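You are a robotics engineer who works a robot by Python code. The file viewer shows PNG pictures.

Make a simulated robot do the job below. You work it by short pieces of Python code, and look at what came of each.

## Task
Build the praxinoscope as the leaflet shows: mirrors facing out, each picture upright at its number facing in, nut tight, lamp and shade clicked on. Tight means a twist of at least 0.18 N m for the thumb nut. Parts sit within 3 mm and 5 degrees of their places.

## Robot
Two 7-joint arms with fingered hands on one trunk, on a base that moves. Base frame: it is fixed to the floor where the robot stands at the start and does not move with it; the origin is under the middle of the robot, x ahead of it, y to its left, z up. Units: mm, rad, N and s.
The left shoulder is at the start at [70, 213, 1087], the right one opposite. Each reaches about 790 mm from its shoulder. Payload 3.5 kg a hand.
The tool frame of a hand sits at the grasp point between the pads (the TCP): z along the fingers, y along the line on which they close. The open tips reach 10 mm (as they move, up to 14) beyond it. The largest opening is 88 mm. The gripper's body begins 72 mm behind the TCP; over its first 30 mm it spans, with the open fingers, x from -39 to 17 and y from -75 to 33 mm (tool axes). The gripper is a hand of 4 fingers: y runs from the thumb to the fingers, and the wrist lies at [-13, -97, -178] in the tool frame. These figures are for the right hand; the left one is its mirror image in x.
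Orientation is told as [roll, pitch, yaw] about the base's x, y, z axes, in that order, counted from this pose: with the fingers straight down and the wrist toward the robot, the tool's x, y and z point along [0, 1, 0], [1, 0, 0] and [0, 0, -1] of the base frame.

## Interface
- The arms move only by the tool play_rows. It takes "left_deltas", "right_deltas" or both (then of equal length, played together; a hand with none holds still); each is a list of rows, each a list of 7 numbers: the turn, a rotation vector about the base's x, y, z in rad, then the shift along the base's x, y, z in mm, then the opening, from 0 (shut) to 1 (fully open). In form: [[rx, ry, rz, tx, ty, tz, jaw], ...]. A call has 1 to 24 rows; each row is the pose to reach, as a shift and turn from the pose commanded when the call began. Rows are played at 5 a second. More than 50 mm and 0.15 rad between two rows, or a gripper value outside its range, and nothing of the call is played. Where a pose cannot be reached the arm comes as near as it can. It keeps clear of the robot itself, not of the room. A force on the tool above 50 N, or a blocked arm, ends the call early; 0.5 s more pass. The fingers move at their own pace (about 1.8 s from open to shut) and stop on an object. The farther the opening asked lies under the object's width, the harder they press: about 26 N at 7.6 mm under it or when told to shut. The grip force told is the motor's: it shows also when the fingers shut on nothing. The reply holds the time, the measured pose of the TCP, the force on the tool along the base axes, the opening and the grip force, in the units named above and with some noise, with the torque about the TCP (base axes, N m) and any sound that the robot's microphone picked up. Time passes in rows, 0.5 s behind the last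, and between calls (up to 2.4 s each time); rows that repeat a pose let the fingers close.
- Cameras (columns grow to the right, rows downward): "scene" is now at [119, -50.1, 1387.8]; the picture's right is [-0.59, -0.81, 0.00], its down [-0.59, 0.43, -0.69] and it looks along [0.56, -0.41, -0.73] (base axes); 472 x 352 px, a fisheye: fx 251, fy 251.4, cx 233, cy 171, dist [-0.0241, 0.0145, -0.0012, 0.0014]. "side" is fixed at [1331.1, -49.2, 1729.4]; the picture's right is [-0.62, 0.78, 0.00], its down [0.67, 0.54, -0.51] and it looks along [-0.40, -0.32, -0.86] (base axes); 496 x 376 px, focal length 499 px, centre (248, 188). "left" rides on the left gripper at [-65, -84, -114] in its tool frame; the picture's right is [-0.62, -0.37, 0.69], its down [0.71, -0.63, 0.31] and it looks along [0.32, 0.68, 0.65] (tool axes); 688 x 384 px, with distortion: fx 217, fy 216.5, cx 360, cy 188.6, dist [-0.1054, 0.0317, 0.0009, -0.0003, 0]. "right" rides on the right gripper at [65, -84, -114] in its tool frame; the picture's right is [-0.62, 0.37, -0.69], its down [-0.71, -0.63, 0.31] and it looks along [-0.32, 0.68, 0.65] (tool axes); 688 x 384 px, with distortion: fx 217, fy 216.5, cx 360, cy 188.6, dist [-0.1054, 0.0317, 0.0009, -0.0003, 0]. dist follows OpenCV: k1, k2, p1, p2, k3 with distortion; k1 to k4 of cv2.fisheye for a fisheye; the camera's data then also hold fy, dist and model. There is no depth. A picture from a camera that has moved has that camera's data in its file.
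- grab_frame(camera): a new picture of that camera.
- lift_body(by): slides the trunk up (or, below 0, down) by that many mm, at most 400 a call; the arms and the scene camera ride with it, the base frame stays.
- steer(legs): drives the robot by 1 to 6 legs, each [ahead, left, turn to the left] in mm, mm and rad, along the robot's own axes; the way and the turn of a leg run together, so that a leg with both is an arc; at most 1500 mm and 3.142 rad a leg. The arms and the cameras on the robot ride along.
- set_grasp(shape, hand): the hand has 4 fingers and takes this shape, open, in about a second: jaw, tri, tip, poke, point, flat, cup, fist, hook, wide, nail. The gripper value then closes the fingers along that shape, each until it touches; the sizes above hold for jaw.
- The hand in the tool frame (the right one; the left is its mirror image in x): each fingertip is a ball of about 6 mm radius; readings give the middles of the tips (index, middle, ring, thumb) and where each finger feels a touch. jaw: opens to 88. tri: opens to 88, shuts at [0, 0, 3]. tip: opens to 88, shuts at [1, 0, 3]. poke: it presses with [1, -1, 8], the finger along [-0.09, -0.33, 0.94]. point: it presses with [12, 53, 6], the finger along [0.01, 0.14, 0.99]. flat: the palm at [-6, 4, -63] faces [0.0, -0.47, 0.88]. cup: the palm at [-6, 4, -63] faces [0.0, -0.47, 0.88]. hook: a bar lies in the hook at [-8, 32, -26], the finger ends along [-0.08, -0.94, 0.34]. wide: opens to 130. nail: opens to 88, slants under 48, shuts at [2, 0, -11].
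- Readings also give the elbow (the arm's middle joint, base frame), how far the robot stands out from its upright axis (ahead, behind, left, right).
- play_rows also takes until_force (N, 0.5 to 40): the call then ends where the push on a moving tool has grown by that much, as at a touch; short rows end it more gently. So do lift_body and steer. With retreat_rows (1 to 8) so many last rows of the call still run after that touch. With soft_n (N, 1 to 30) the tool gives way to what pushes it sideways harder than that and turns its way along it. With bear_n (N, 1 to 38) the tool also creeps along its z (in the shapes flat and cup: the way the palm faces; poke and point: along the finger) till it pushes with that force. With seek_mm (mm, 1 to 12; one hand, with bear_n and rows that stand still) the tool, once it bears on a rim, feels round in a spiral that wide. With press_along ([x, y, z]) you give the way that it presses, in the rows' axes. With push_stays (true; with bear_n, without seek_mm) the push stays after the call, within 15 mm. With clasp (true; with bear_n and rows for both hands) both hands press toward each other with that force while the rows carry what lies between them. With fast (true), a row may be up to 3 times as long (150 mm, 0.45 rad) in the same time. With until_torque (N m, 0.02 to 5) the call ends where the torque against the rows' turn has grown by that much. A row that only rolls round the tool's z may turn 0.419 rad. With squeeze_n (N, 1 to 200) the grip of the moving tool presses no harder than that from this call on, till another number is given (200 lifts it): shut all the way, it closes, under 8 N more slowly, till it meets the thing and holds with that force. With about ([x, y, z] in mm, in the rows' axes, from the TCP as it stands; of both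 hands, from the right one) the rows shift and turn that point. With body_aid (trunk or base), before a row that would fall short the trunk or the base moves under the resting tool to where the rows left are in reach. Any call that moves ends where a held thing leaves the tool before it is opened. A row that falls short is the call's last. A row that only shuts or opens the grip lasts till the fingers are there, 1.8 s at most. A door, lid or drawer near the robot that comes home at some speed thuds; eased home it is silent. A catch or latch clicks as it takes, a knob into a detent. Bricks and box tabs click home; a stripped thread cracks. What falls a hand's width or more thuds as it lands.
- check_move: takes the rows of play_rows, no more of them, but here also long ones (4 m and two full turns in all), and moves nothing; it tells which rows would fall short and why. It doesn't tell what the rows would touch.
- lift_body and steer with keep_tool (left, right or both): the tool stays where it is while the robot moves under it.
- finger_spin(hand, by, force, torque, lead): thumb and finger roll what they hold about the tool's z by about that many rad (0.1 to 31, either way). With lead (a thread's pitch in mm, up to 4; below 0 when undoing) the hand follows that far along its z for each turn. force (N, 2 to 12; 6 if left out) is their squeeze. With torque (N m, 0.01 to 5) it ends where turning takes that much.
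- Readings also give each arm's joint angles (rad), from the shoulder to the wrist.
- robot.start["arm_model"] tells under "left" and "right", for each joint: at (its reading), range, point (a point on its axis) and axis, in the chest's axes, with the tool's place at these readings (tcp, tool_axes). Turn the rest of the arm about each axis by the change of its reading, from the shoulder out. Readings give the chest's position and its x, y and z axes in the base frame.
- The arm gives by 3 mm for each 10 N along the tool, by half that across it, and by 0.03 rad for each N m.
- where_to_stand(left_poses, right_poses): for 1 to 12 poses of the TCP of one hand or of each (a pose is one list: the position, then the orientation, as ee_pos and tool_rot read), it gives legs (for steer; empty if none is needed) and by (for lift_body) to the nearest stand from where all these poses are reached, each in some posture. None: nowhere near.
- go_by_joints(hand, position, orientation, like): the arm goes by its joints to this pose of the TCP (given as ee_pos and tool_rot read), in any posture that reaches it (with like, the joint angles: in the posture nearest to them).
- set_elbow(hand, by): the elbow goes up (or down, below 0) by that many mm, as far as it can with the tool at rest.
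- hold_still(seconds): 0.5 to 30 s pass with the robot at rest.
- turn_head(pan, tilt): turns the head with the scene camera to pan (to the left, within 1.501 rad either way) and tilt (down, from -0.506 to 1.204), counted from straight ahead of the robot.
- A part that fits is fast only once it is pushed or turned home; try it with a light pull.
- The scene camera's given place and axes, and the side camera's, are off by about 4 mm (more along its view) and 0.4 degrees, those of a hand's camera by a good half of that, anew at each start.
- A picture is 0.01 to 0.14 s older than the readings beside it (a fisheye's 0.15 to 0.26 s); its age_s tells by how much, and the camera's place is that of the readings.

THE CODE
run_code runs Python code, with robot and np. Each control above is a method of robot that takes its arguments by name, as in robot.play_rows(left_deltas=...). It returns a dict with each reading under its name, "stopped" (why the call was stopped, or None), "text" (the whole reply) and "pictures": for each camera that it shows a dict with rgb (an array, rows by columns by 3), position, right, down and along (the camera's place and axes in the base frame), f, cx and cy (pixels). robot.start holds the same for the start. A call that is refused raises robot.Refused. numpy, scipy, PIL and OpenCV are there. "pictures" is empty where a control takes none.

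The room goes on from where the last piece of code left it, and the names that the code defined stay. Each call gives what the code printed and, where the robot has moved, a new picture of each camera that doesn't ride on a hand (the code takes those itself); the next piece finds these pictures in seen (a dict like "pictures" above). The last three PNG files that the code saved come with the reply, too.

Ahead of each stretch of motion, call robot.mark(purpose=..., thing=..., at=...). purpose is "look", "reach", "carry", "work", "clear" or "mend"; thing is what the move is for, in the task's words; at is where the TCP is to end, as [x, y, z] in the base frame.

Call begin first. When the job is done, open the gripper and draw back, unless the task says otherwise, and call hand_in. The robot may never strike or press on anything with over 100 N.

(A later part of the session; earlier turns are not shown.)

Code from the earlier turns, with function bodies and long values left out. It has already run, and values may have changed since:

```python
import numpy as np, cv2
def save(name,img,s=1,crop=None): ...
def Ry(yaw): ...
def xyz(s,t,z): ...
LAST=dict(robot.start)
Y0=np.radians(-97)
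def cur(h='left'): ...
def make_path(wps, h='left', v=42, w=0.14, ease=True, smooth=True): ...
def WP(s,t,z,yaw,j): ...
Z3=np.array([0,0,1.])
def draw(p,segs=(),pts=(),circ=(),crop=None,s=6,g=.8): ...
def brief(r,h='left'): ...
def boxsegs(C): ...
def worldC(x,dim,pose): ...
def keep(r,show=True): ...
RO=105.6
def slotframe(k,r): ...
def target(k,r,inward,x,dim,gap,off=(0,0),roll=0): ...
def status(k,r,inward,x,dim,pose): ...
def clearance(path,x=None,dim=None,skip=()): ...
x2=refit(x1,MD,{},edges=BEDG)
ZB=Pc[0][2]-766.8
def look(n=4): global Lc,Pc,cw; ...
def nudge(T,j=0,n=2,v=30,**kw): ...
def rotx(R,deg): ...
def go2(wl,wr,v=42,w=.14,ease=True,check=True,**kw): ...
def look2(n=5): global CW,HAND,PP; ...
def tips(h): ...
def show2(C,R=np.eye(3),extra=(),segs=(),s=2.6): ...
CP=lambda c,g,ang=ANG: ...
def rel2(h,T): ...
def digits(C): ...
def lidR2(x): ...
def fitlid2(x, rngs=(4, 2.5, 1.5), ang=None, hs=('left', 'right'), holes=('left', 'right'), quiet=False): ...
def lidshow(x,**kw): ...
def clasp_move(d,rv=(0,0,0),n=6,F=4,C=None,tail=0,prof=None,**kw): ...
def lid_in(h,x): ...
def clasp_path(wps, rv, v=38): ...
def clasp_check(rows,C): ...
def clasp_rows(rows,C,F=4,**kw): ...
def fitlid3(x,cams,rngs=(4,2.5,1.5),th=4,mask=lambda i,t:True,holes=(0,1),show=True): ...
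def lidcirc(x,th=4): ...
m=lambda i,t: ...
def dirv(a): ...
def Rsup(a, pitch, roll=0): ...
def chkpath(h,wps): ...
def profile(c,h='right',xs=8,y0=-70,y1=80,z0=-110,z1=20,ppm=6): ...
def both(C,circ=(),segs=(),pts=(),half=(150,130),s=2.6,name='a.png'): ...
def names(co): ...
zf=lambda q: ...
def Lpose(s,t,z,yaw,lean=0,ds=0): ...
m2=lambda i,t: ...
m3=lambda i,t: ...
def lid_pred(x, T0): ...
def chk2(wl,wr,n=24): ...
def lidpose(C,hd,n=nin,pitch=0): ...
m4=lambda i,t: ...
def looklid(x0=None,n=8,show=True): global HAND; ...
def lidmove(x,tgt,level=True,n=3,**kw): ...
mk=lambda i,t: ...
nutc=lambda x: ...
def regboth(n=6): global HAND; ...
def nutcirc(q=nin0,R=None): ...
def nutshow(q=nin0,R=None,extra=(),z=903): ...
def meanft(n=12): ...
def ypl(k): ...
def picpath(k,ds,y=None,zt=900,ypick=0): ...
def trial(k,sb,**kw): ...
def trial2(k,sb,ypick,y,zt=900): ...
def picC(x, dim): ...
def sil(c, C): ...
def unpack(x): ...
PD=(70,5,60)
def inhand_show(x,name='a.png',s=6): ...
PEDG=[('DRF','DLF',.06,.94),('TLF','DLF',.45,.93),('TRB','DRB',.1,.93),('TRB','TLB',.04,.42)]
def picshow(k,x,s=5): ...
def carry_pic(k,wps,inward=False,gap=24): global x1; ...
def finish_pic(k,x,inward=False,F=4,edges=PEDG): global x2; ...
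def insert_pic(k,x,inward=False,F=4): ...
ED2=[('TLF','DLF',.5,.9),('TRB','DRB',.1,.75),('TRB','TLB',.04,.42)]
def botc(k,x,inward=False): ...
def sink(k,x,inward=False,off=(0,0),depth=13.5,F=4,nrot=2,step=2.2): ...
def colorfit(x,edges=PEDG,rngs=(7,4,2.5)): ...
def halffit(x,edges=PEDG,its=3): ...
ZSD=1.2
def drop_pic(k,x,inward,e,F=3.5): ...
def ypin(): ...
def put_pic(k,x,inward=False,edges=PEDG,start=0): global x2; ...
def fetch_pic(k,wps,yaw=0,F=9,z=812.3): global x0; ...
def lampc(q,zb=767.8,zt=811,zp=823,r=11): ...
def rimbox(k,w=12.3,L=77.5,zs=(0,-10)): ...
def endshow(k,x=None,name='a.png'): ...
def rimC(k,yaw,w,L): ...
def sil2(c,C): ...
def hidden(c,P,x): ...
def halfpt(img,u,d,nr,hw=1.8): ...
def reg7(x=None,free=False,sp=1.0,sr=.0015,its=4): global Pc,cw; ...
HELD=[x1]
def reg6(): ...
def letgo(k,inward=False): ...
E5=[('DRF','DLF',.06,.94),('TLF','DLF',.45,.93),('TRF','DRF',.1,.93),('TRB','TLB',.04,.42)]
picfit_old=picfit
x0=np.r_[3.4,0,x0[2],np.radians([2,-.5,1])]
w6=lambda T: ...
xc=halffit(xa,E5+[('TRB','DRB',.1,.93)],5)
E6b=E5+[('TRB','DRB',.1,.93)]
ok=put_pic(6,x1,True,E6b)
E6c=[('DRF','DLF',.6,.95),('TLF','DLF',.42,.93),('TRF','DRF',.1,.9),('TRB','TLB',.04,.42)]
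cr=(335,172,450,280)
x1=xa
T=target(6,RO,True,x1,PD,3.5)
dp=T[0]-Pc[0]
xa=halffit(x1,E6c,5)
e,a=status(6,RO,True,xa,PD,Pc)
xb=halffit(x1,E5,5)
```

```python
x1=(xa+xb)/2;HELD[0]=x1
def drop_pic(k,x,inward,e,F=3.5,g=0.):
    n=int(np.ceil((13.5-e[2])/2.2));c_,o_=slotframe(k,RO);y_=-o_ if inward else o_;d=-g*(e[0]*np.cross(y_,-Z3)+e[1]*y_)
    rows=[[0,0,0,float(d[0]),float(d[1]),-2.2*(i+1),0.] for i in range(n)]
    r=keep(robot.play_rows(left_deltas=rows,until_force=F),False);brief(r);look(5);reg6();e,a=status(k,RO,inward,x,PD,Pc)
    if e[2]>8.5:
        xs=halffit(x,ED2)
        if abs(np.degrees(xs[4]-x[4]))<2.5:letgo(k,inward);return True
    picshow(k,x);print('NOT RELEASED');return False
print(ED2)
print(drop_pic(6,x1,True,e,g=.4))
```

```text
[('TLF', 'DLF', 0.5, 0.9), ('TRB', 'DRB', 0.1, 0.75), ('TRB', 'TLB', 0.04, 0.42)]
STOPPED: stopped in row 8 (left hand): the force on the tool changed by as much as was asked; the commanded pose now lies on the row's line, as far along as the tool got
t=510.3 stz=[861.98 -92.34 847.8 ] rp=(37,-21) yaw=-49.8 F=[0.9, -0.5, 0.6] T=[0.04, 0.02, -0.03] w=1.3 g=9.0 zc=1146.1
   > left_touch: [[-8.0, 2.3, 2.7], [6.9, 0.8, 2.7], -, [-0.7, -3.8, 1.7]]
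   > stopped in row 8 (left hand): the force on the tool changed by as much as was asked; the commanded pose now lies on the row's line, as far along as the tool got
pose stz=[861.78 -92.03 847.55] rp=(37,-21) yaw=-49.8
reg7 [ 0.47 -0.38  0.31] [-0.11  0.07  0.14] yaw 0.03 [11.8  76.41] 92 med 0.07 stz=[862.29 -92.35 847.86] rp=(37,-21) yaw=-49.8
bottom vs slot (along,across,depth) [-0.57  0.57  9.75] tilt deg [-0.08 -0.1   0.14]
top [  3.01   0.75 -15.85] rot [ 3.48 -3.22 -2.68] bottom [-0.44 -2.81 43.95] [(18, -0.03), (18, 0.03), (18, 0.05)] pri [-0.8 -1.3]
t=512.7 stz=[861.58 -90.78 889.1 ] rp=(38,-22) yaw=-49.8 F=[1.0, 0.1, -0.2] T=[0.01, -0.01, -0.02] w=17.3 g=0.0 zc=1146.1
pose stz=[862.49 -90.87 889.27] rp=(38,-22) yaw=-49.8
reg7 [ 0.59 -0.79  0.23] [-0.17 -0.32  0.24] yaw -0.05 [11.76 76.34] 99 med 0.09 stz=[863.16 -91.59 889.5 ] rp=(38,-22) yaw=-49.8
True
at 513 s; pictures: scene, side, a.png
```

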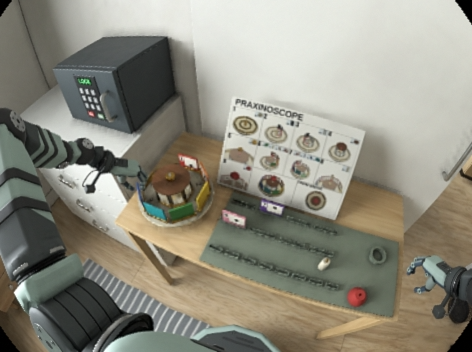

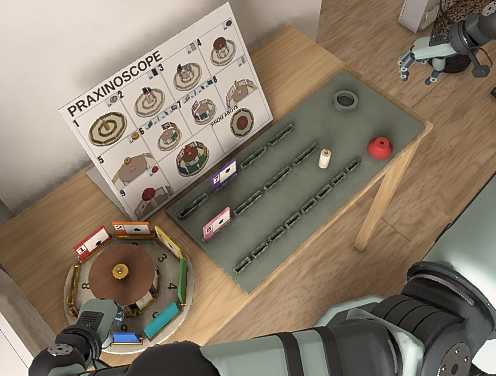

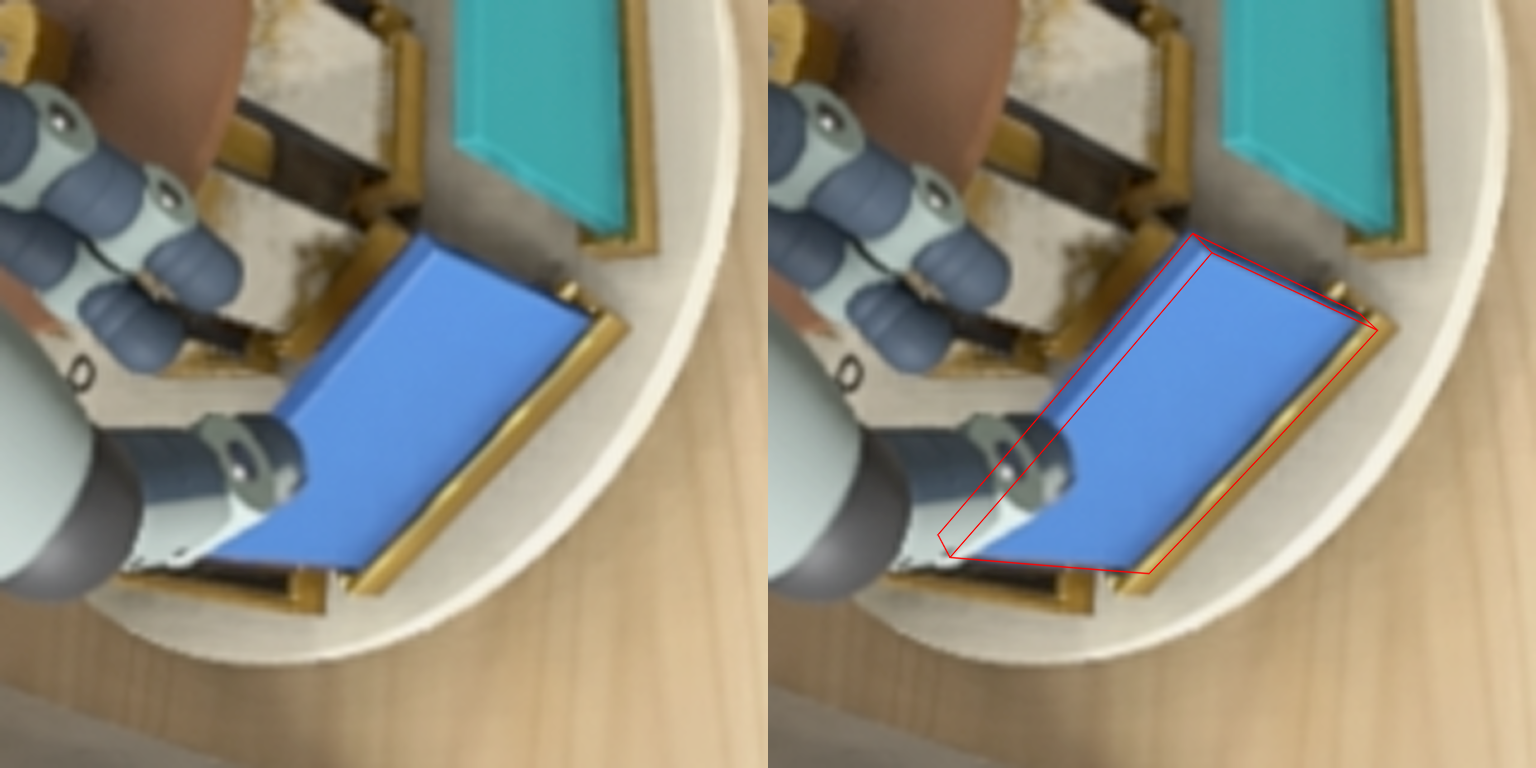

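```python
fetch_pic(7,[WP(770,-88,903,-40,.2),WP(610,-165,890,-18,.2),WP(493,-222,874,-2,.2)])
HELD[0]=x0
save('a.png',draw(cw,boxsegs(worldC(x0,PD,Pc)),crop=(300,120,520,330),s=4))
w7=lambda T:[WP(495,-222,897,6,0),WP(640,-195,940,40,0),WP(790,-175,956,72,0),(T[0]+xyz(-8,0,52)-xyz(0,0,0),Ry(Y0+np.radians(88)),0.)]
T=target(7,RO,False,x0,PD,24);p,R=cur('left');ww=[(p+22*Z3,R,0.)]+w7(T)+[(*T,0.)]
clearance(make_path(ww,'left',42,.14),x0,PD);print(chkpath('left',ww))
```

```text
clearance [('lid', 12.9), ('lid2', 18.1), ('P6', 18.7), ('P4', 23.2)]
t=516.5 stz=[ 486.02 -227.26  813.8 ] rp=(0,7) yaw=-0.6 F=[-0.7, -0.4, -0.4] T=[-0.05, -0.01, 0.0] w=17.3 g=0.0 zc=1146.1
pose stz=[ 486.01 -227.09  813.5 ] rp=(0,7) yaw=-0.5
t=518.0 stz=[ 484.47 -226.14  810.8 ] rp=(5,-4) yaw=-0.5 F=[0.7, -0.3, 0.0] T=[-0.02, -0.03, -0.01] w=3.6 g=9.2 zc=1146.1
   > left_mean force: [0.04, 0.28, 0.3]
   > left_touch: [-, [6.8, 1.8, 2.3], -, [0.1, -3.2, 3.3]]
   > right_mean force: [-0.04, -0.31, 0.23]
pose stz=[ 484.69 -226.3   810.73] rp=(5,-2) yaw=-0.5
[  0.79   0.3  -16.77   0.03   0.     0.  ]
clearance [('screw', 12.4), ('P6', 13.7), ('lid2', 19.9), ('nut', 24.6)]
(14, 'every row is in reach\nleft fingertips at the last pose, as now bent (base frame): [[1335.0, -450.0, 878.0], [1336.0, -435.0, 878.0], [1322.0, -421.0, 927.0], [1319.0, -441.0, 877.0]]')
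at 518 s; pictures: scene, side, a.png
```

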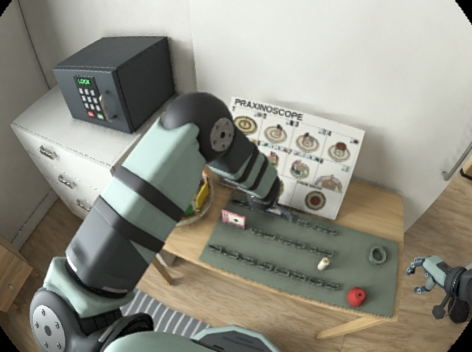

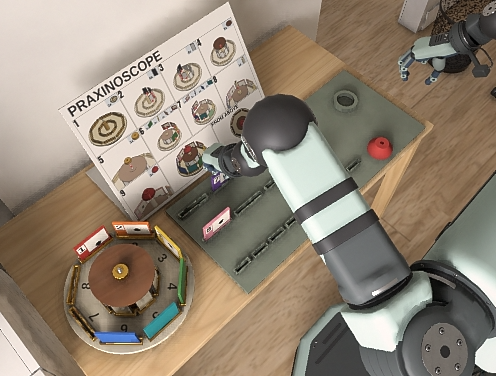

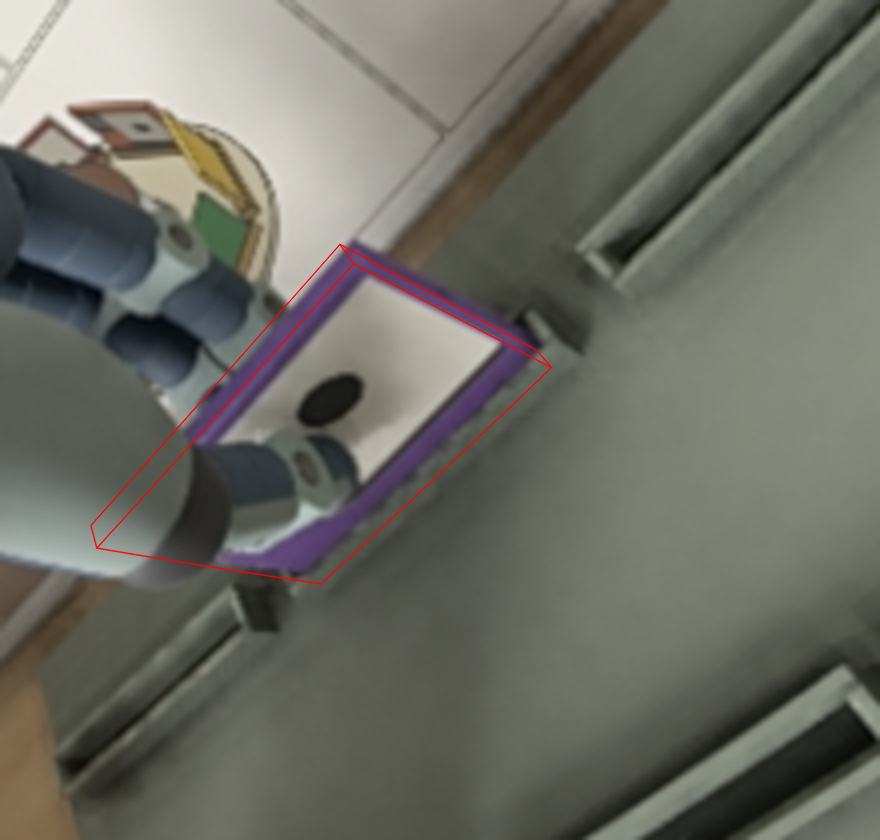

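```python
r=robot.grab_frame(camera='left');print(r['text'][:900])
print(LAST['left_fingertips'])
```

```text
taken
[[-7.1, 7.6, 2.4], [8.1, 7.5, 3.0], [20.9, -5.8, -45.8], [-0.8, -9.1, 3.0]]
at 518 s; pictures: none, as the robot has not moved
```

```python
x0=np.r_[-1.2,.6,x0[2],np.radians([3,-.5,0])];HELD[0]=x0
carry_pic(7,w7)
HELD[0]=x1
```

```text
clearance [('screw', 12.4), ('P6', 13.6), ('lid2', 20.0), ('nut', 24.6)]
t=522.2 stz=[ 896.4  -165.89  880.7 ] rp=(3,-57) yaw=90.0 F=[0.1, -1.4, -0.8] T=[0.02, 0.01, 0.0] w=2.1 g=8.9 zc=1145.9
   > left_touch: [[-7.4, 2.5, 2.8], [7.0, 2.2, 3.0], -, [-0.1, -3.5, 1.3]]
pose stz=[ 896.94 -166.13  880.39] rp=(3,-56) yaw=90.0
reg7 [0.91 0.57 0.97] [ 0.09 -0.11 -0.16] yaw 0.1 [11.56 76.24] 87 med 0.17 stz=[ 897.78 -165.46  881.36] rp=(3,-56) yaw=90.0
colour [ -1.12   0.59 -17.18] [ 1.4  -0.57  4.2 ] [14, 11, 14, 11]
top [ -1.44   1.15 -17.11] rot [ 3.   -0.58  3.76] bottom [-1.95 -2.   42.8 ] [(18, -0.07), (18, -0.11), (18, 0.03), (18, 0.03)] pri [-0.8 -0.4]
bottom vs slot (along,across,depth) [  0.14   3.45 -25.06] tilt deg [-0.61 -0.29  3.96]
at 522 s; pictures: scene, side, a.png
```

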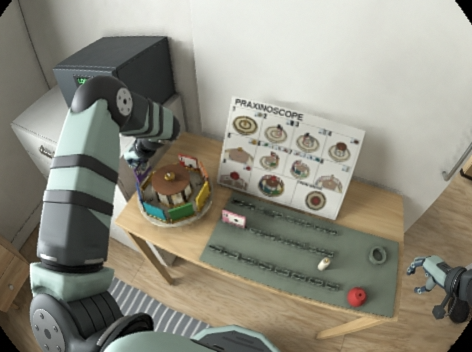

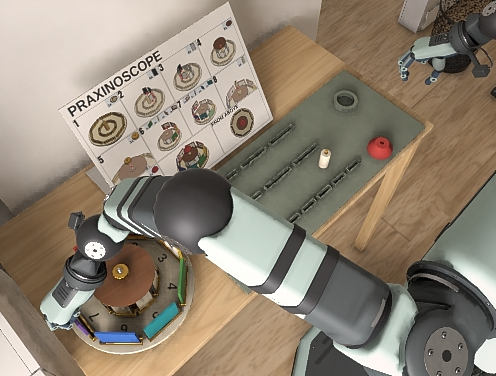

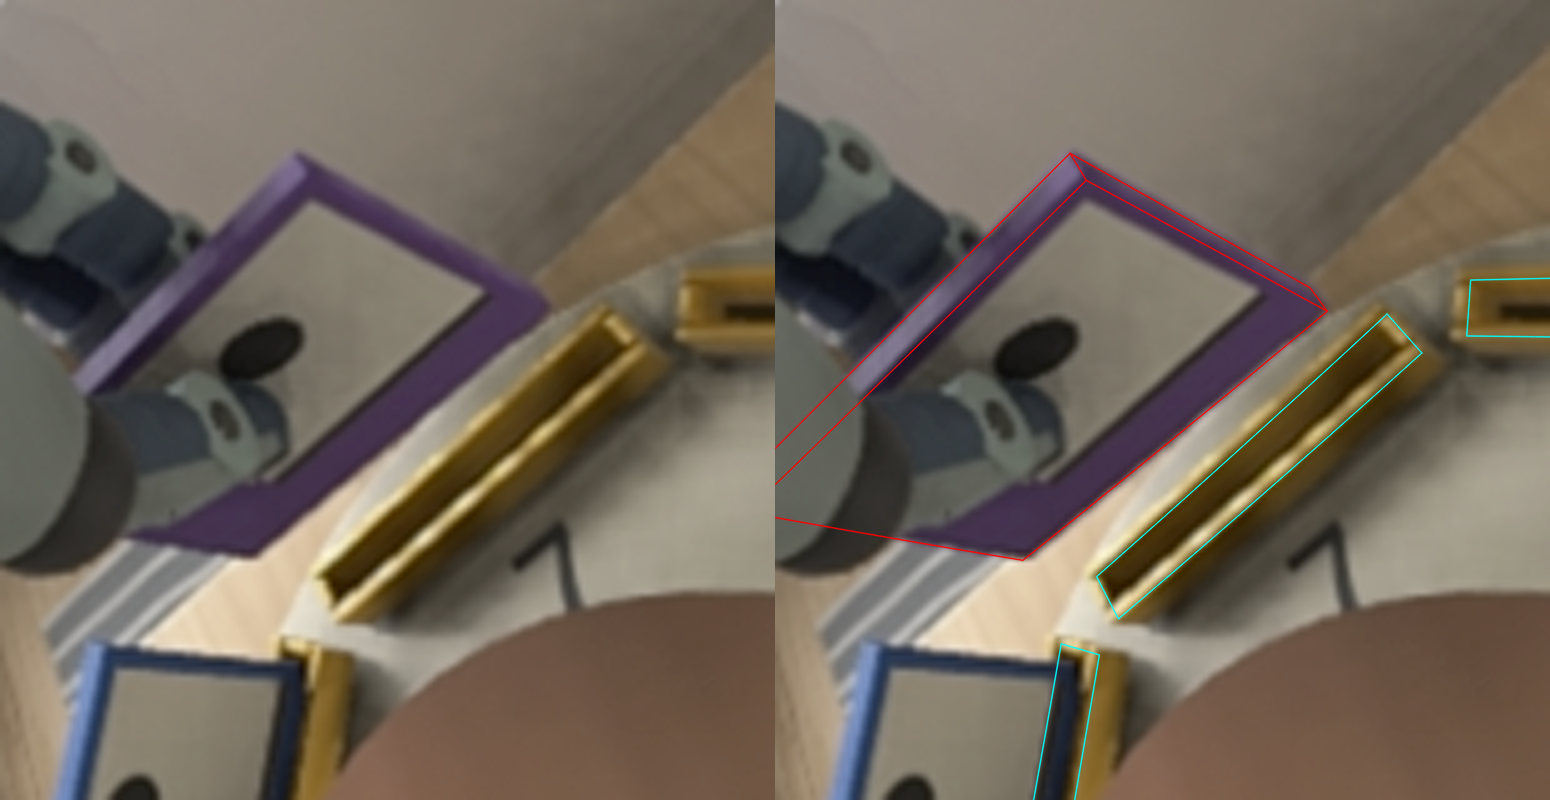

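```python
x1=halffit(x1);HELD[0]=x1
picfit=lambda x,edges=PEDG,coarse=True: halffit(x,edges)
robot.mark(purpose='carry',thing='picture 7',at=list(map(float,target(7,RO,False,x1,PD,-10)[0])))
ok=put_pic(7,x1,False);print(ok)
picfit=picfit_old
```

```text
top [ -1.48   1.14 -17.11] rot [ 3.   -0.57  3.72] bottom [-1.98 -2.01 42.8 ] [(18, -0.07), (18, -0.1), (18, 0.03), (18, 0.04)] pri [-0.8 -0.4]
t=523.3 stz=[ 892.96 -166.62  863.2 ] rp=(12,-50) yaw=93.8 F=[-1.3, -0.7, -0.3] T=[-0.02, -0.03, -0.02] w=2.1 g=8.9 zc=1145.9
   > left_touch: [[-7.0, 1.9, 3.8], [7.3, 2.0, 2.8], -, [-0.3, -3.2, 2.1]]
pose stz=[ 893.58 -166.28  862.34] rp=(13,-49) yaw=93.7
reg7 [ 0.63  0.41 -0.72] [ 0.1  -0.09 -0.11] yaw 0.09 [11.71 76.45] 69 med 0.13 stz=[ 894.15 -165.79  861.62] rp=(13,-50) yaw=93.7
top [ -1.51   1.09 -17.15] rot [ 3.27 -0.87  4.01] bottom [-2.3  -2.37 42.74] [(18, -0.02), (18, -0.16), (18, 0.08), (17, 0.07)] pri [-0.7 -0.4]
bottom vs slot (along,across,depth) [ 0.14 -0.64 -5.28] tilt deg [0.19 0.24 0.08]
bottom vs slot (along,across,depth) [-0.21 -0.98 -5.32] tilt deg [ 0.46 -0.06  0.37]
bottom vs slot (along,across,depth) [-0.04 -0.81 -5.3 ] tilt deg [0.32 0.09 0.23]
t=523.8 stz=[ 893.98 -166.69  860.1 ] rp=(12,-51) yaw=94.2 F=[0.0, 0.4, -0.2] T=[-0.01, -0.01, 0.02] w=2.1 g=8.9 zc=1145.9
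   > left_touch: [[-6.6, 1.4, 2.9], [7.0, 1.5, 3.3], -, [0.3, -3.2, 2.4]]
pose stz=[ 894.18 -166.27  860.16] rp=(13,-50) yaw=94.2
reg7 [ 0.71  0.25 -0.55] [-0.02 -0.06 -0.08] yaw 0.26 [11.72 76.4 ] 77 med 0.13 stz=[ 894.85 -165.93  859.61] rp=(12,-50) yaw=94.2
bottom vs slot (along,across,depth) [-0.5  -0.07 -3.3 ] tilt deg [ 0.28  0.08 -0.1 ]
STOPPED: stopped in row 8 (left hand): the force on the tool changed by as much as was asked; the commanded pose now lies on the row's line, as far along as the tool got
t=526.1 stz=[ 893.89 -166.81  846.5 ] rp=(6,-57) yaw=94.1 F=[0.2, -0.9, 2.1] T=[-0.01, 0.03, -0.02] w=2.4 g=8.7 zc=1145.9
   > left_touch: [[-6.8, 2.7, 3.0], [7.3, 2.6, 3.2], -, [-1.5, -2.8, 1.5]]
   > stopped in row 8 (left hand): the force on the tool changed by as much as was asked; the commanded pose now lies on the row's line, as far along as the tool got
pose stz=[ 893.92 -166.48  846.78] rp=(6,-57) yaw=94.1
reg7 [-0.6  -0.13  0.72] [-0.02  0.11  0.07] yaw -0.36 [11.51 76.26] 61 med 0.21 stz=[ 893.33 -166.69  847.5 ] rp=(6,-56) yaw=94.1
bottom vs slot (along,across,depth) [-0.38 -1.3   8.8 ] tilt deg [-0.1  -0.26 -0.63]
top [ -1.74   0.77 -17.8 ] rot [ 2.13 -0.8   5.92] bottom [-2.46 -1.5  42.15] [(18, -0.05), (18, 0.02), (17, 0.02)] pri [-0.8 -0.9]
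t=528.5 stz=[ 893.01 -166.21  888.1 ] rp=(6,-53) yaw=94.1 F=[-0.7, 1.1, 0.1] T=[0.02, 0.0, -0.01] w=18.4 g=0.0 zc=1145.9
pose stz=[ 893.28 -166.76  887.54] rp=(6,-54) yaw=94.2
reg7 [0.64 0.86 0.41] [ 0.11 -0.05 -0.22] yaw -0.14 [11.5  76.28] 69 med 0.16 stz=[ 893.81 -165.83  887.95] rp=(6,-54) yaw=94.1
True
at 528 s; pictures: scene, side, a.png
```

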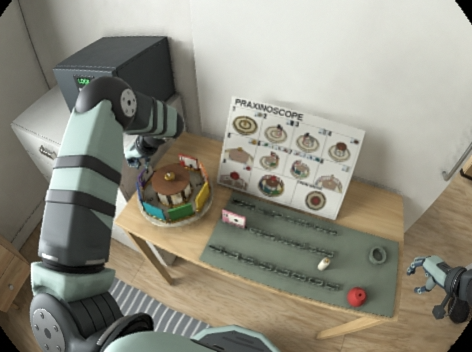

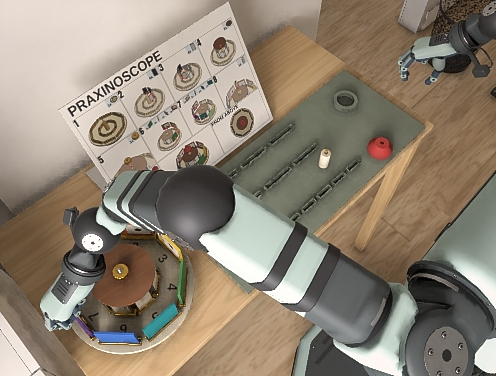

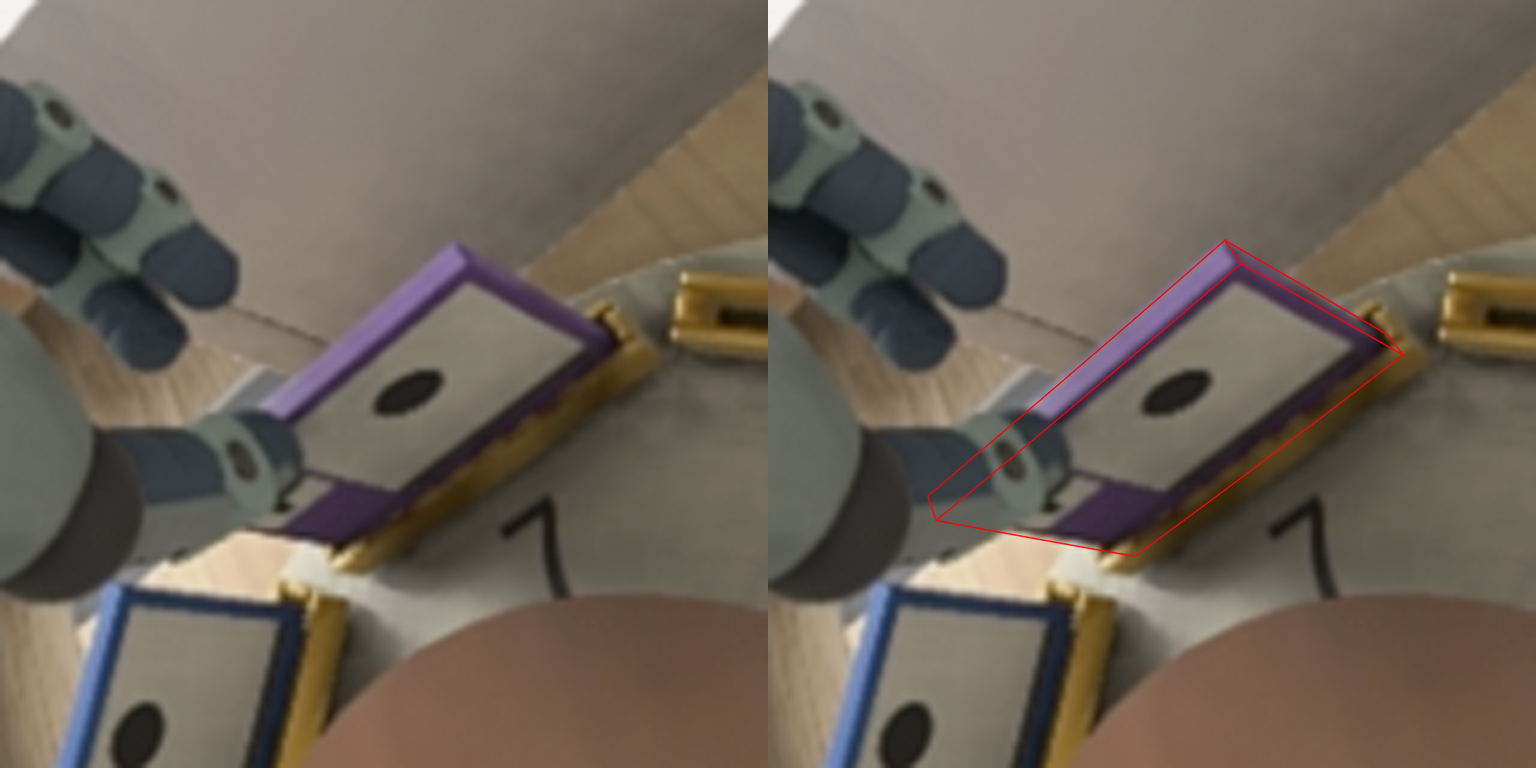

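```python
fetch_pic(8,[WP(862,-135,908,78,.2),WP(745,-120,908,38,.2),WP(630,-140,893,8,.2),WP(583,-147,872,0,.2)])
HELD[0]=x0
save('a.png',draw(cw,boxsegs(worldC(x0,PD,Pc)),crop=(300,120,520,330),s=4))
w8=lambda T:[WP(582,-150,905,3,0),WP(660,-180,938,15,0),WP(780,-222,945,34,0),(T[0]+xyz(-6,2,48)-xyz(0,0,0),Ry(Y0+np.radians(44)),0.)]
T=target(8,RO,False,x0,PD,24);p,R=cur('left');ww=[(p+22*Z3,R,0.)]+w8(T)+[(*T,0.)]
clearance(make_path(ww,'left',42,.14),x0,PD);print(chkpath('left',ww))
```

```text
clearance [('lid2', 15.5), ('screw', 19.1), ('P7', 19.2), ('nut', 19.5)]
t=531.9 stz=[ 577.8  -148.49  809.9 ] rp=(5,-2) yaw=-0.6 F=[-0.2, 0.0, -0.7] T=[0.06, -0.05, 0.0] w=18.4 g=0.0 zc=1147.0
pose stz=[ 577.93 -148.91  810.49] rp=(5,-1) yaw=-0.5
t=533.5 stz=[ 579.54 -148.68  813.8 ] rp=(-3,-3) yaw=-0.6 F=[0.3, 0.7, 0.6] T=[0.03, 0.01, 0.0] w=1.0 g=6.1 zc=1147.0
   > left_mean force: [-0.39, -0.07, 0.4]
   > left_touch: [[-8.8, 1.0, 4.6], [7.0, 0.3, 2.7], -, [-0.5, -4.4, 3.4]]
   > right_mean force: [0.18, -0.15, -0.04]
pose stz=[ 579.24 -149.03  813.63] rp=(-2,-4) yaw=-0.5
[ -0.87   0.3  -13.87   0.03   0.     0.  ]
clearance [('P1', 8.4), ('P7', 14.3), ('lid', 14.6), ('nut', 17.5)]
(10, 'every row is in reach\nleft fingertips at the last pose, as now bent (base frame): [[1285.0, -521.0, 880.0], [1297.0, -512.0, 881.0], [1298.0, -492.0, 930.0], [1282.0, -504.0, 881.0]]')
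at 533 s; pictures: scene, side, a.png
```

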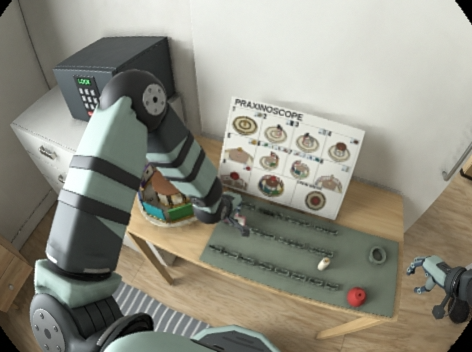

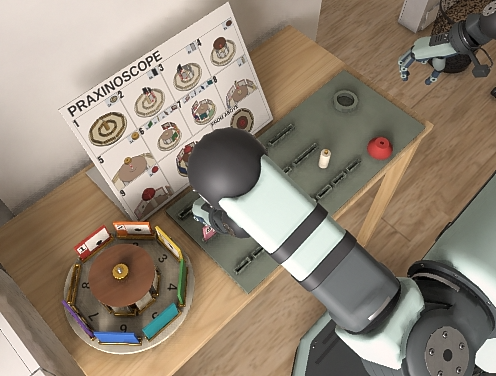

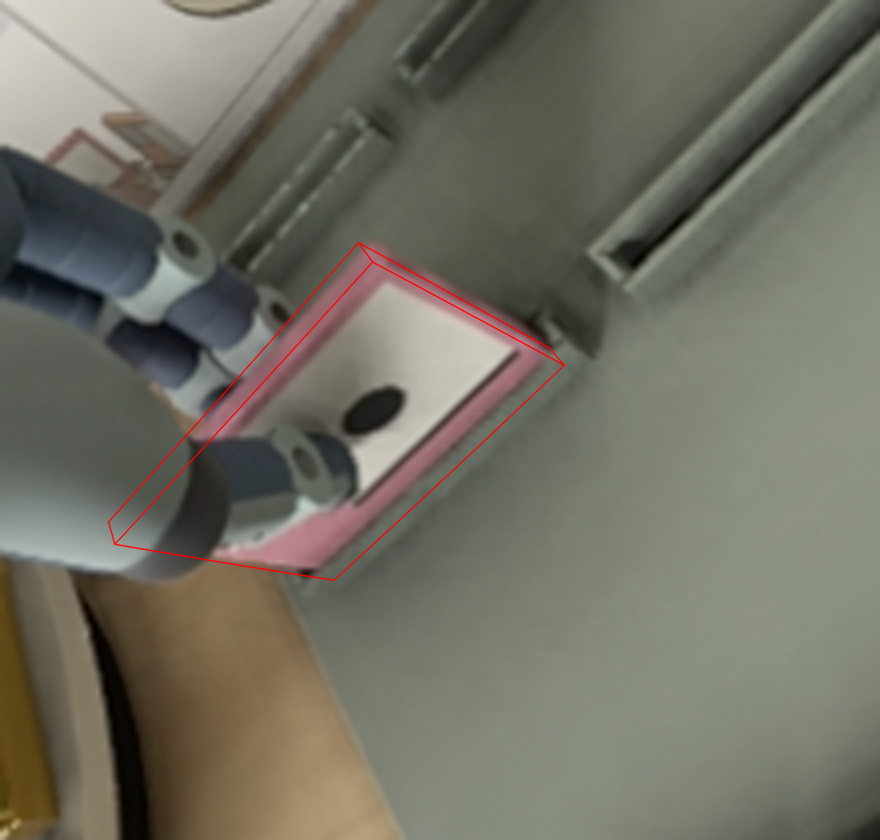

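```python
x0=np.r_[-1.7,0,x0[2],np.radians([2.5,-.5,0])];HELD[0]=x0
w8=lambda T:[WP(582,-150,905,3,0),WP(660,-180,938,15,0),WP(790,-222,948,35,0),(T[0]+xyz(-3,0,52)-xyz(0,0,0),Ry(Y0+np.radians(44)),0.)]
carry_pic(8,w8)
HELD[0]=x1
```

```text
clearance [('P1', 9.7), ('P7', 14.3), ('lid', 17.8), ('nut', 18.0)]
t=536.3 stz=[ 866.07 -242.16  883.5 ] rp=(11,-38) yaw=44.9 F=[0.8, 0.0, -0.4] T=[0.01, 0.01, -0.01] w=1.7 g=9.0 zc=1147.2
   > left_touch: [[-6.4, 2.7, 2.7], [7.4, 3.1, 2.7], -, [-0.7, -1.5, 2.5]]
pose stz=[ 866.83 -241.75  883.5 ] rp=(11,-38) yaw=44.9
reg7 [-0.12  0.12  0.63] [0.01 0.05 0.02] yaw -0.58 [11.72 76.35] 66 med 0.12 stz=[ 866.7  -241.65  884.13] rp=(11,-38) yaw=44.9
colour [ -3.55   2.19 -13.9 ] [ 5.03  1.83 -0.22] [14, 14, 14, 14]
top [ -3.58   1.96 -14.09] rot [4.56 1.94 0.04] bottom [-1.54 -2.8  45.69] [(9, -0.0), (18, -0.0), (9, -0.01), (16, 0.01)] pri [-0.4 -0.4]
bottom vs slot (along,across,depth) [  2.2    0.35 -24.86] tilt deg [ 2.49  2.51 -0.58]
at 536 s; pictures: scene, side, a.png
```

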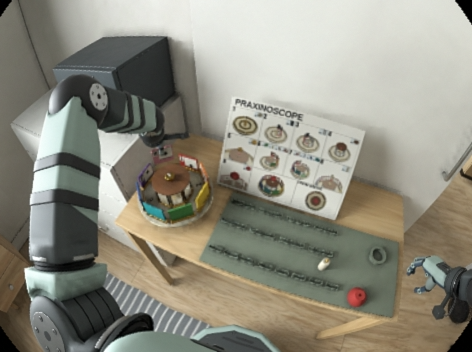

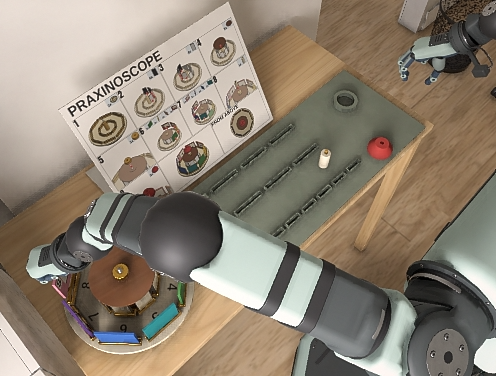

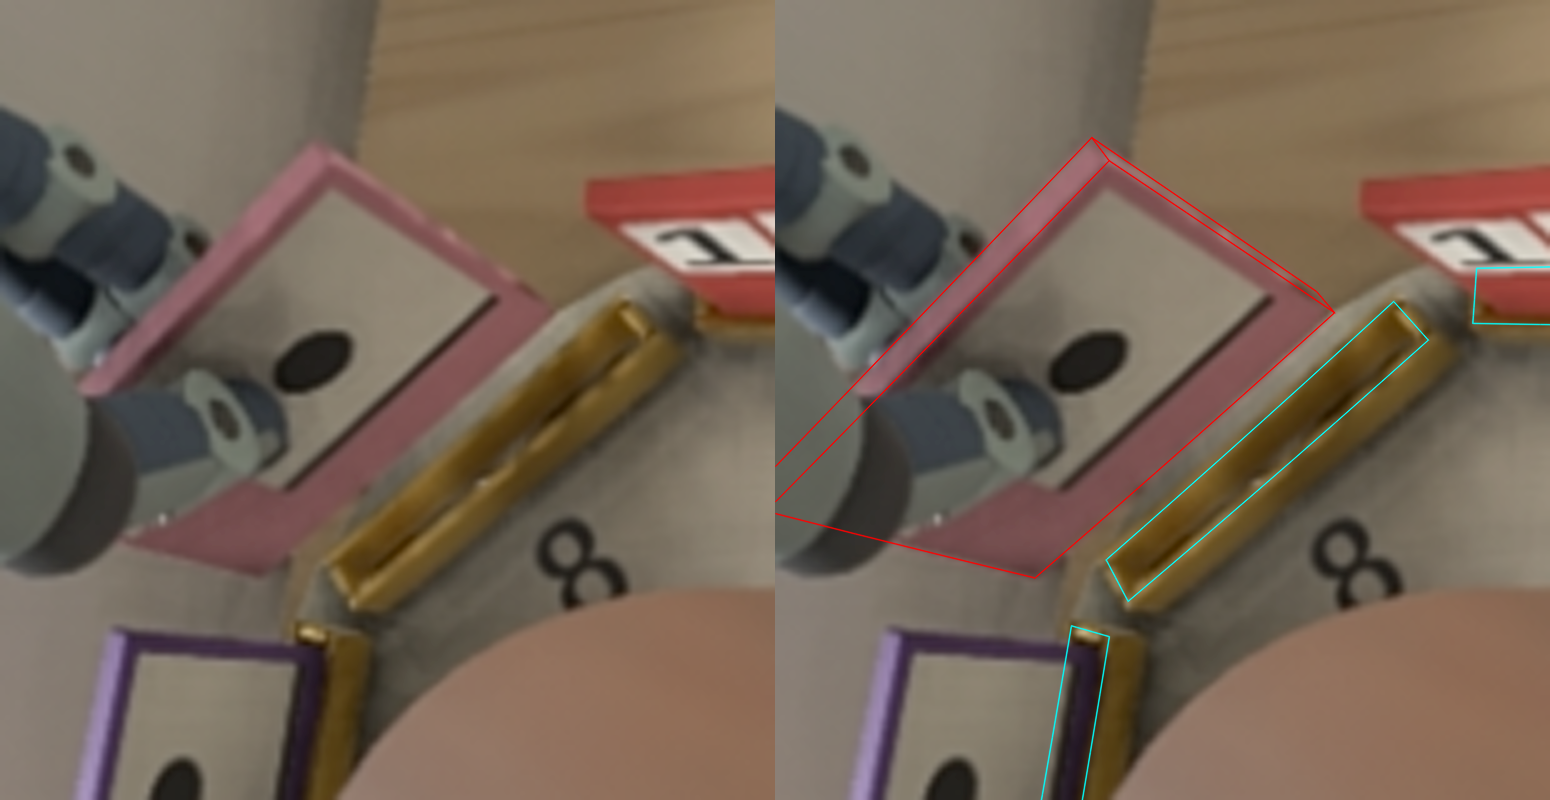

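```python
robot.mark(purpose='carry',thing='picture 8',at=list(map(float,target(8,RO,False,x1,PD,-10)[0])))
ok=put_pic(8,x1,False);print(ok)
```

```text
t=537.3 stz=[ 864.06 -240.59  865.5 ] rp=(-36,-80) yaw=44.5 F=[-1.0, 0.1, -0.4] T=[-0.03, -0.03, -0.04] w=1.7 g=8.9 zc=1147.2
   > left_touch: [[-7.0, 3.1, 2.9], [8.3, 1.9, 3.0], -, [0.3, -2.4, 1.6]]
pose stz=[ 864.41 -240.55  866.07] rp=(-36,-80) yaw=44.5
reg7 [-0.08  0.57 -0.07] [ 0.04  0.08 -0.07] yaw -0.64 [11.81 76.41] 48 med 0.2 stz=[ 864.26 -239.99  865.99] rp=(-36,-80) yaw=44.5
colour [ -3.67   2.22 -14.21] [ 5.34  2.1  -0.13] [14, 14, 14, 14]
top [ -3.35   1.85 -14.15] rot [4.88 1.45 0.22] bottom [-1.83 -3.25 45.61] [(18, 0.0), (7, -0.02), (18, -0.0)] pri [-0.2 -0.4]
bottom vs slot (along,across,depth) [-0.38 -0.65 -6.81] tilt deg [ 0.09 -0.14 -0.12]
bottom vs slot (along,across,depth) [-0.54 -1.06 -6.93] tilt deg [ 0.41 -0.43  0.05]
bottom vs slot (along,across,depth) [-0.46 -0.85 -6.87] tilt deg [ 0.25 -0.28 -0.04]
t=537.9 stz=[ 864.21 -240.98  862.1 ] rp=(-28,-91) yaw=44.5 F=[0.4, -0.3, 0.1] T=[0.0, -0.04, 0.0] w=1.5 g=9.2 zc=1147.2
   > left_touch: [[-6.8, 2.2, 3.0], [7.6, 2.5, 2.7], -, [-0.6, -3.4, 1.8]]
pose stz=[ 864.9  -241.08  861.38] rp=(-29,-92) yaw=44.5
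reg7 [0.13 0.22 0.28] [-0.01  0.05 -0.05] yaw -0.79 [11.83 76.41] 49 med 0.15 stz=[ 865.01 -240.84  861.65] rp=(-30,-92) yaw=44.5
bottom vs slot (along,across,depth) [ 0.05  0.81 -2.52] tilt deg [-0.41  0.08 -0.16]
STOPPED: stopped in row 3 (left hand): the force on the tool changed by as much as was asked; the commanded pose now lies on the row's line, as far along as the tool got
t=539.0 stz=[ 864.21 -240.17  860.7 ] rp=(-28,-91) yaw=44.5 F=[0.2, -0.7, 0.0] T=[-0.01, -0.02, -0.04] w=1.8 g=9.1 zc=1147.1
   > left_touch: [[-7.1, 3.0, 3.5], [7.8, 3.3, 3.3], -, [-0.1, -3.7, 1.9]]
   > stopped in row 3 (left hand): the force on the tool changed by as much as was asked; the commanded pose now lies on the row's line, as far along as the tool got
pose stz=[ 864.32 -239.99  860.69] rp=(-28,-90) yaw=44.5
reg7 [ 0.27 -0.19  0.07] [-0.05  0.05 -0.02] yaw -0.88 [11.84 76.44] 38 med 0.19 stz=[ 864.6  -240.15  860.76] rp=(-28,-90) yaw=44.5
bottom vs slot (along,across,depth) [ 0.46 -0.05 -1.62] tilt deg [-0.31  0.16 -0.25]
NOT RELEASED
False
at 539 s; pictures: scene, side, a.png
```

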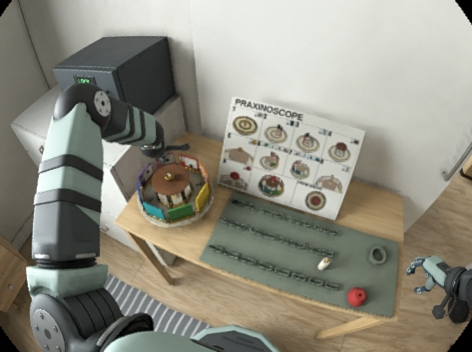

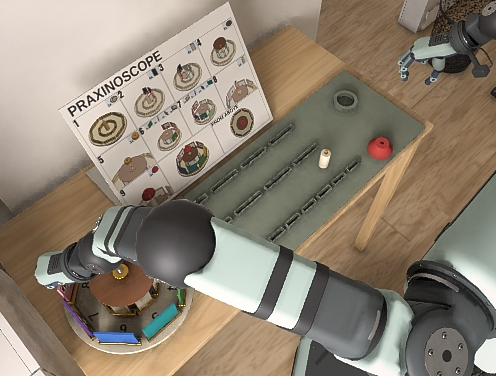

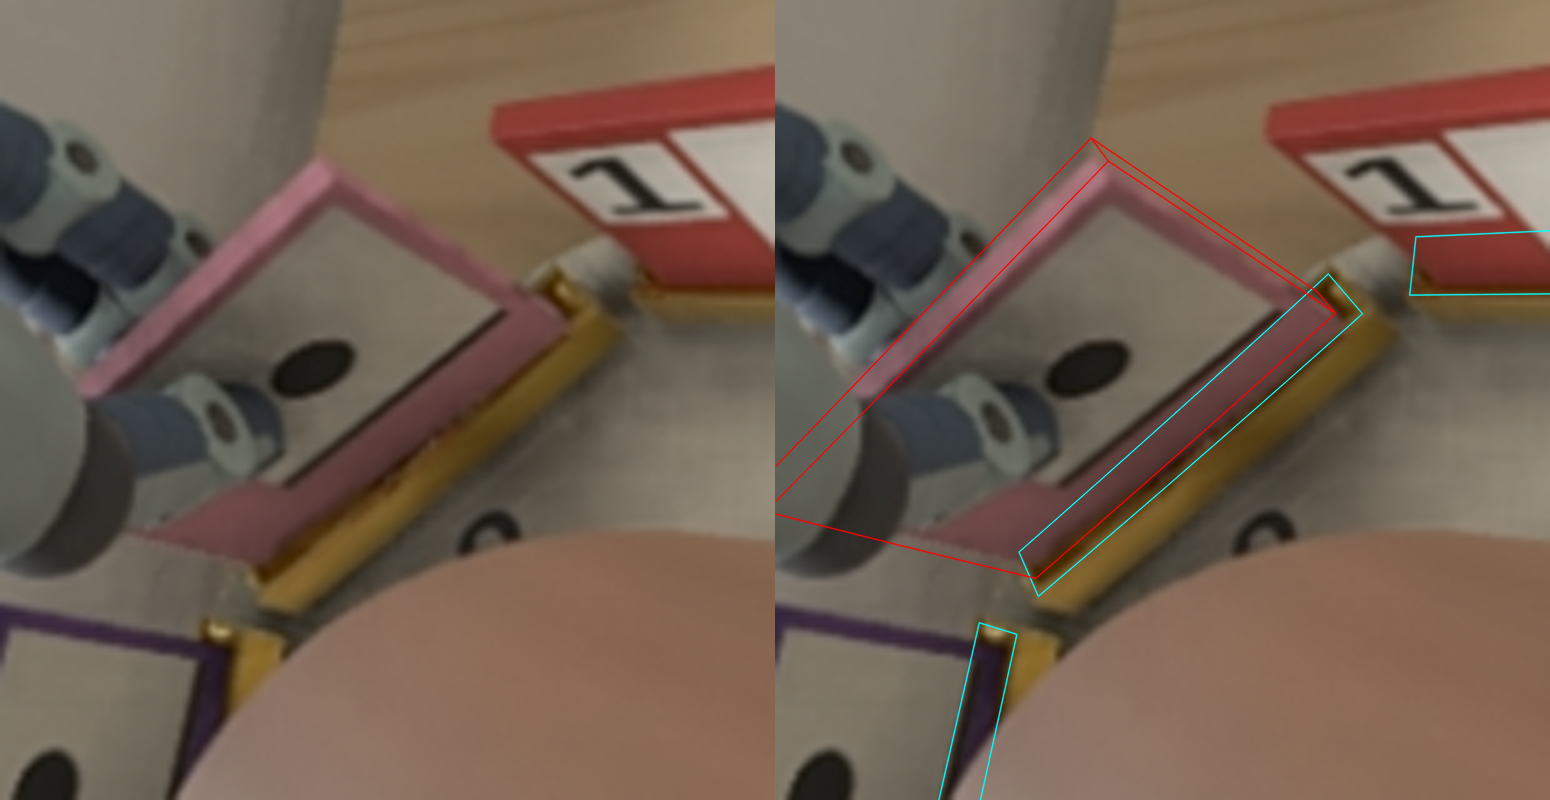

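```python
look(14);HELD[0]=x2;reg6()
ZSD_old=ZSD;print(ZSD,ZB)
xs=np.r_[-1.5,1.5,-14.5,np.radians([5,-2,2])]
xa=colorfit(xs,PEDG,(6,4,2.5));xb=halffit(xa,E5,4);xc=halffit(xa,PEDG,4)
for x in(xa,xb,xc):status(8,RO,False,x,PD,Pc);botc(8,x)
endshow(8,xb)
```

```text
pose stz=[ 864.32 -239.99  860.69] rp=(-28,-90) yaw=44.5
reg7 [ 0.21 -0.18  0.05] [-0.06  0.05 -0.01] yaw -0.91 [11.84 76.44] 43 med 0.15 stz=[ 864.55 -240.15  860.74] rp=(-28,-90) yaw=44.5
1.2 46.128623751100235
colour [ -2.94   2.02 -14.49] [5.58 0.73 4.55] [14, 12, 14, 14]
top [ -3.02   1.36 -14.62] rot [4.54 0.48 4.86] bottom [-2.32 -3.36 45.19] [(15, 0.03), (14, 0.04), (14, -0.02), (18, 0.01)] pri [-0.1 -0.8]
top [ -2.63   1.56 -14.54] rot [4.64 0.45 5.17] bottom [-1.94 -3.27 45.26] [(16, -0.01), (14, -0.01), (18, -0.0)] pri [-0.4 -0.7]
bottom vs slot (along,across,depth) [ 0.19 -0.83 -1.97] tilt deg [ 0.37 -0.68  4.27]
R [-34.72  -3.43  -2.39] L [35.09  1.78 -1.55]
bottom vs slot (along,across,depth) [-0.18 -0.42 -2.05] tilt deg [-0.68 -0.91  4.57]
R [-35.06  -3.21  -2.59] L [34.7   2.37 -1.51]
bottom vs slot (along,across,depth) [ 0.2  -0.32 -1.98] tilt deg [-0.58 -0.92  4.88]
R [-34.67  -3.3   -2.52] L [35.07  2.66 -1.43]
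at 539 s; pictures: a.png
```

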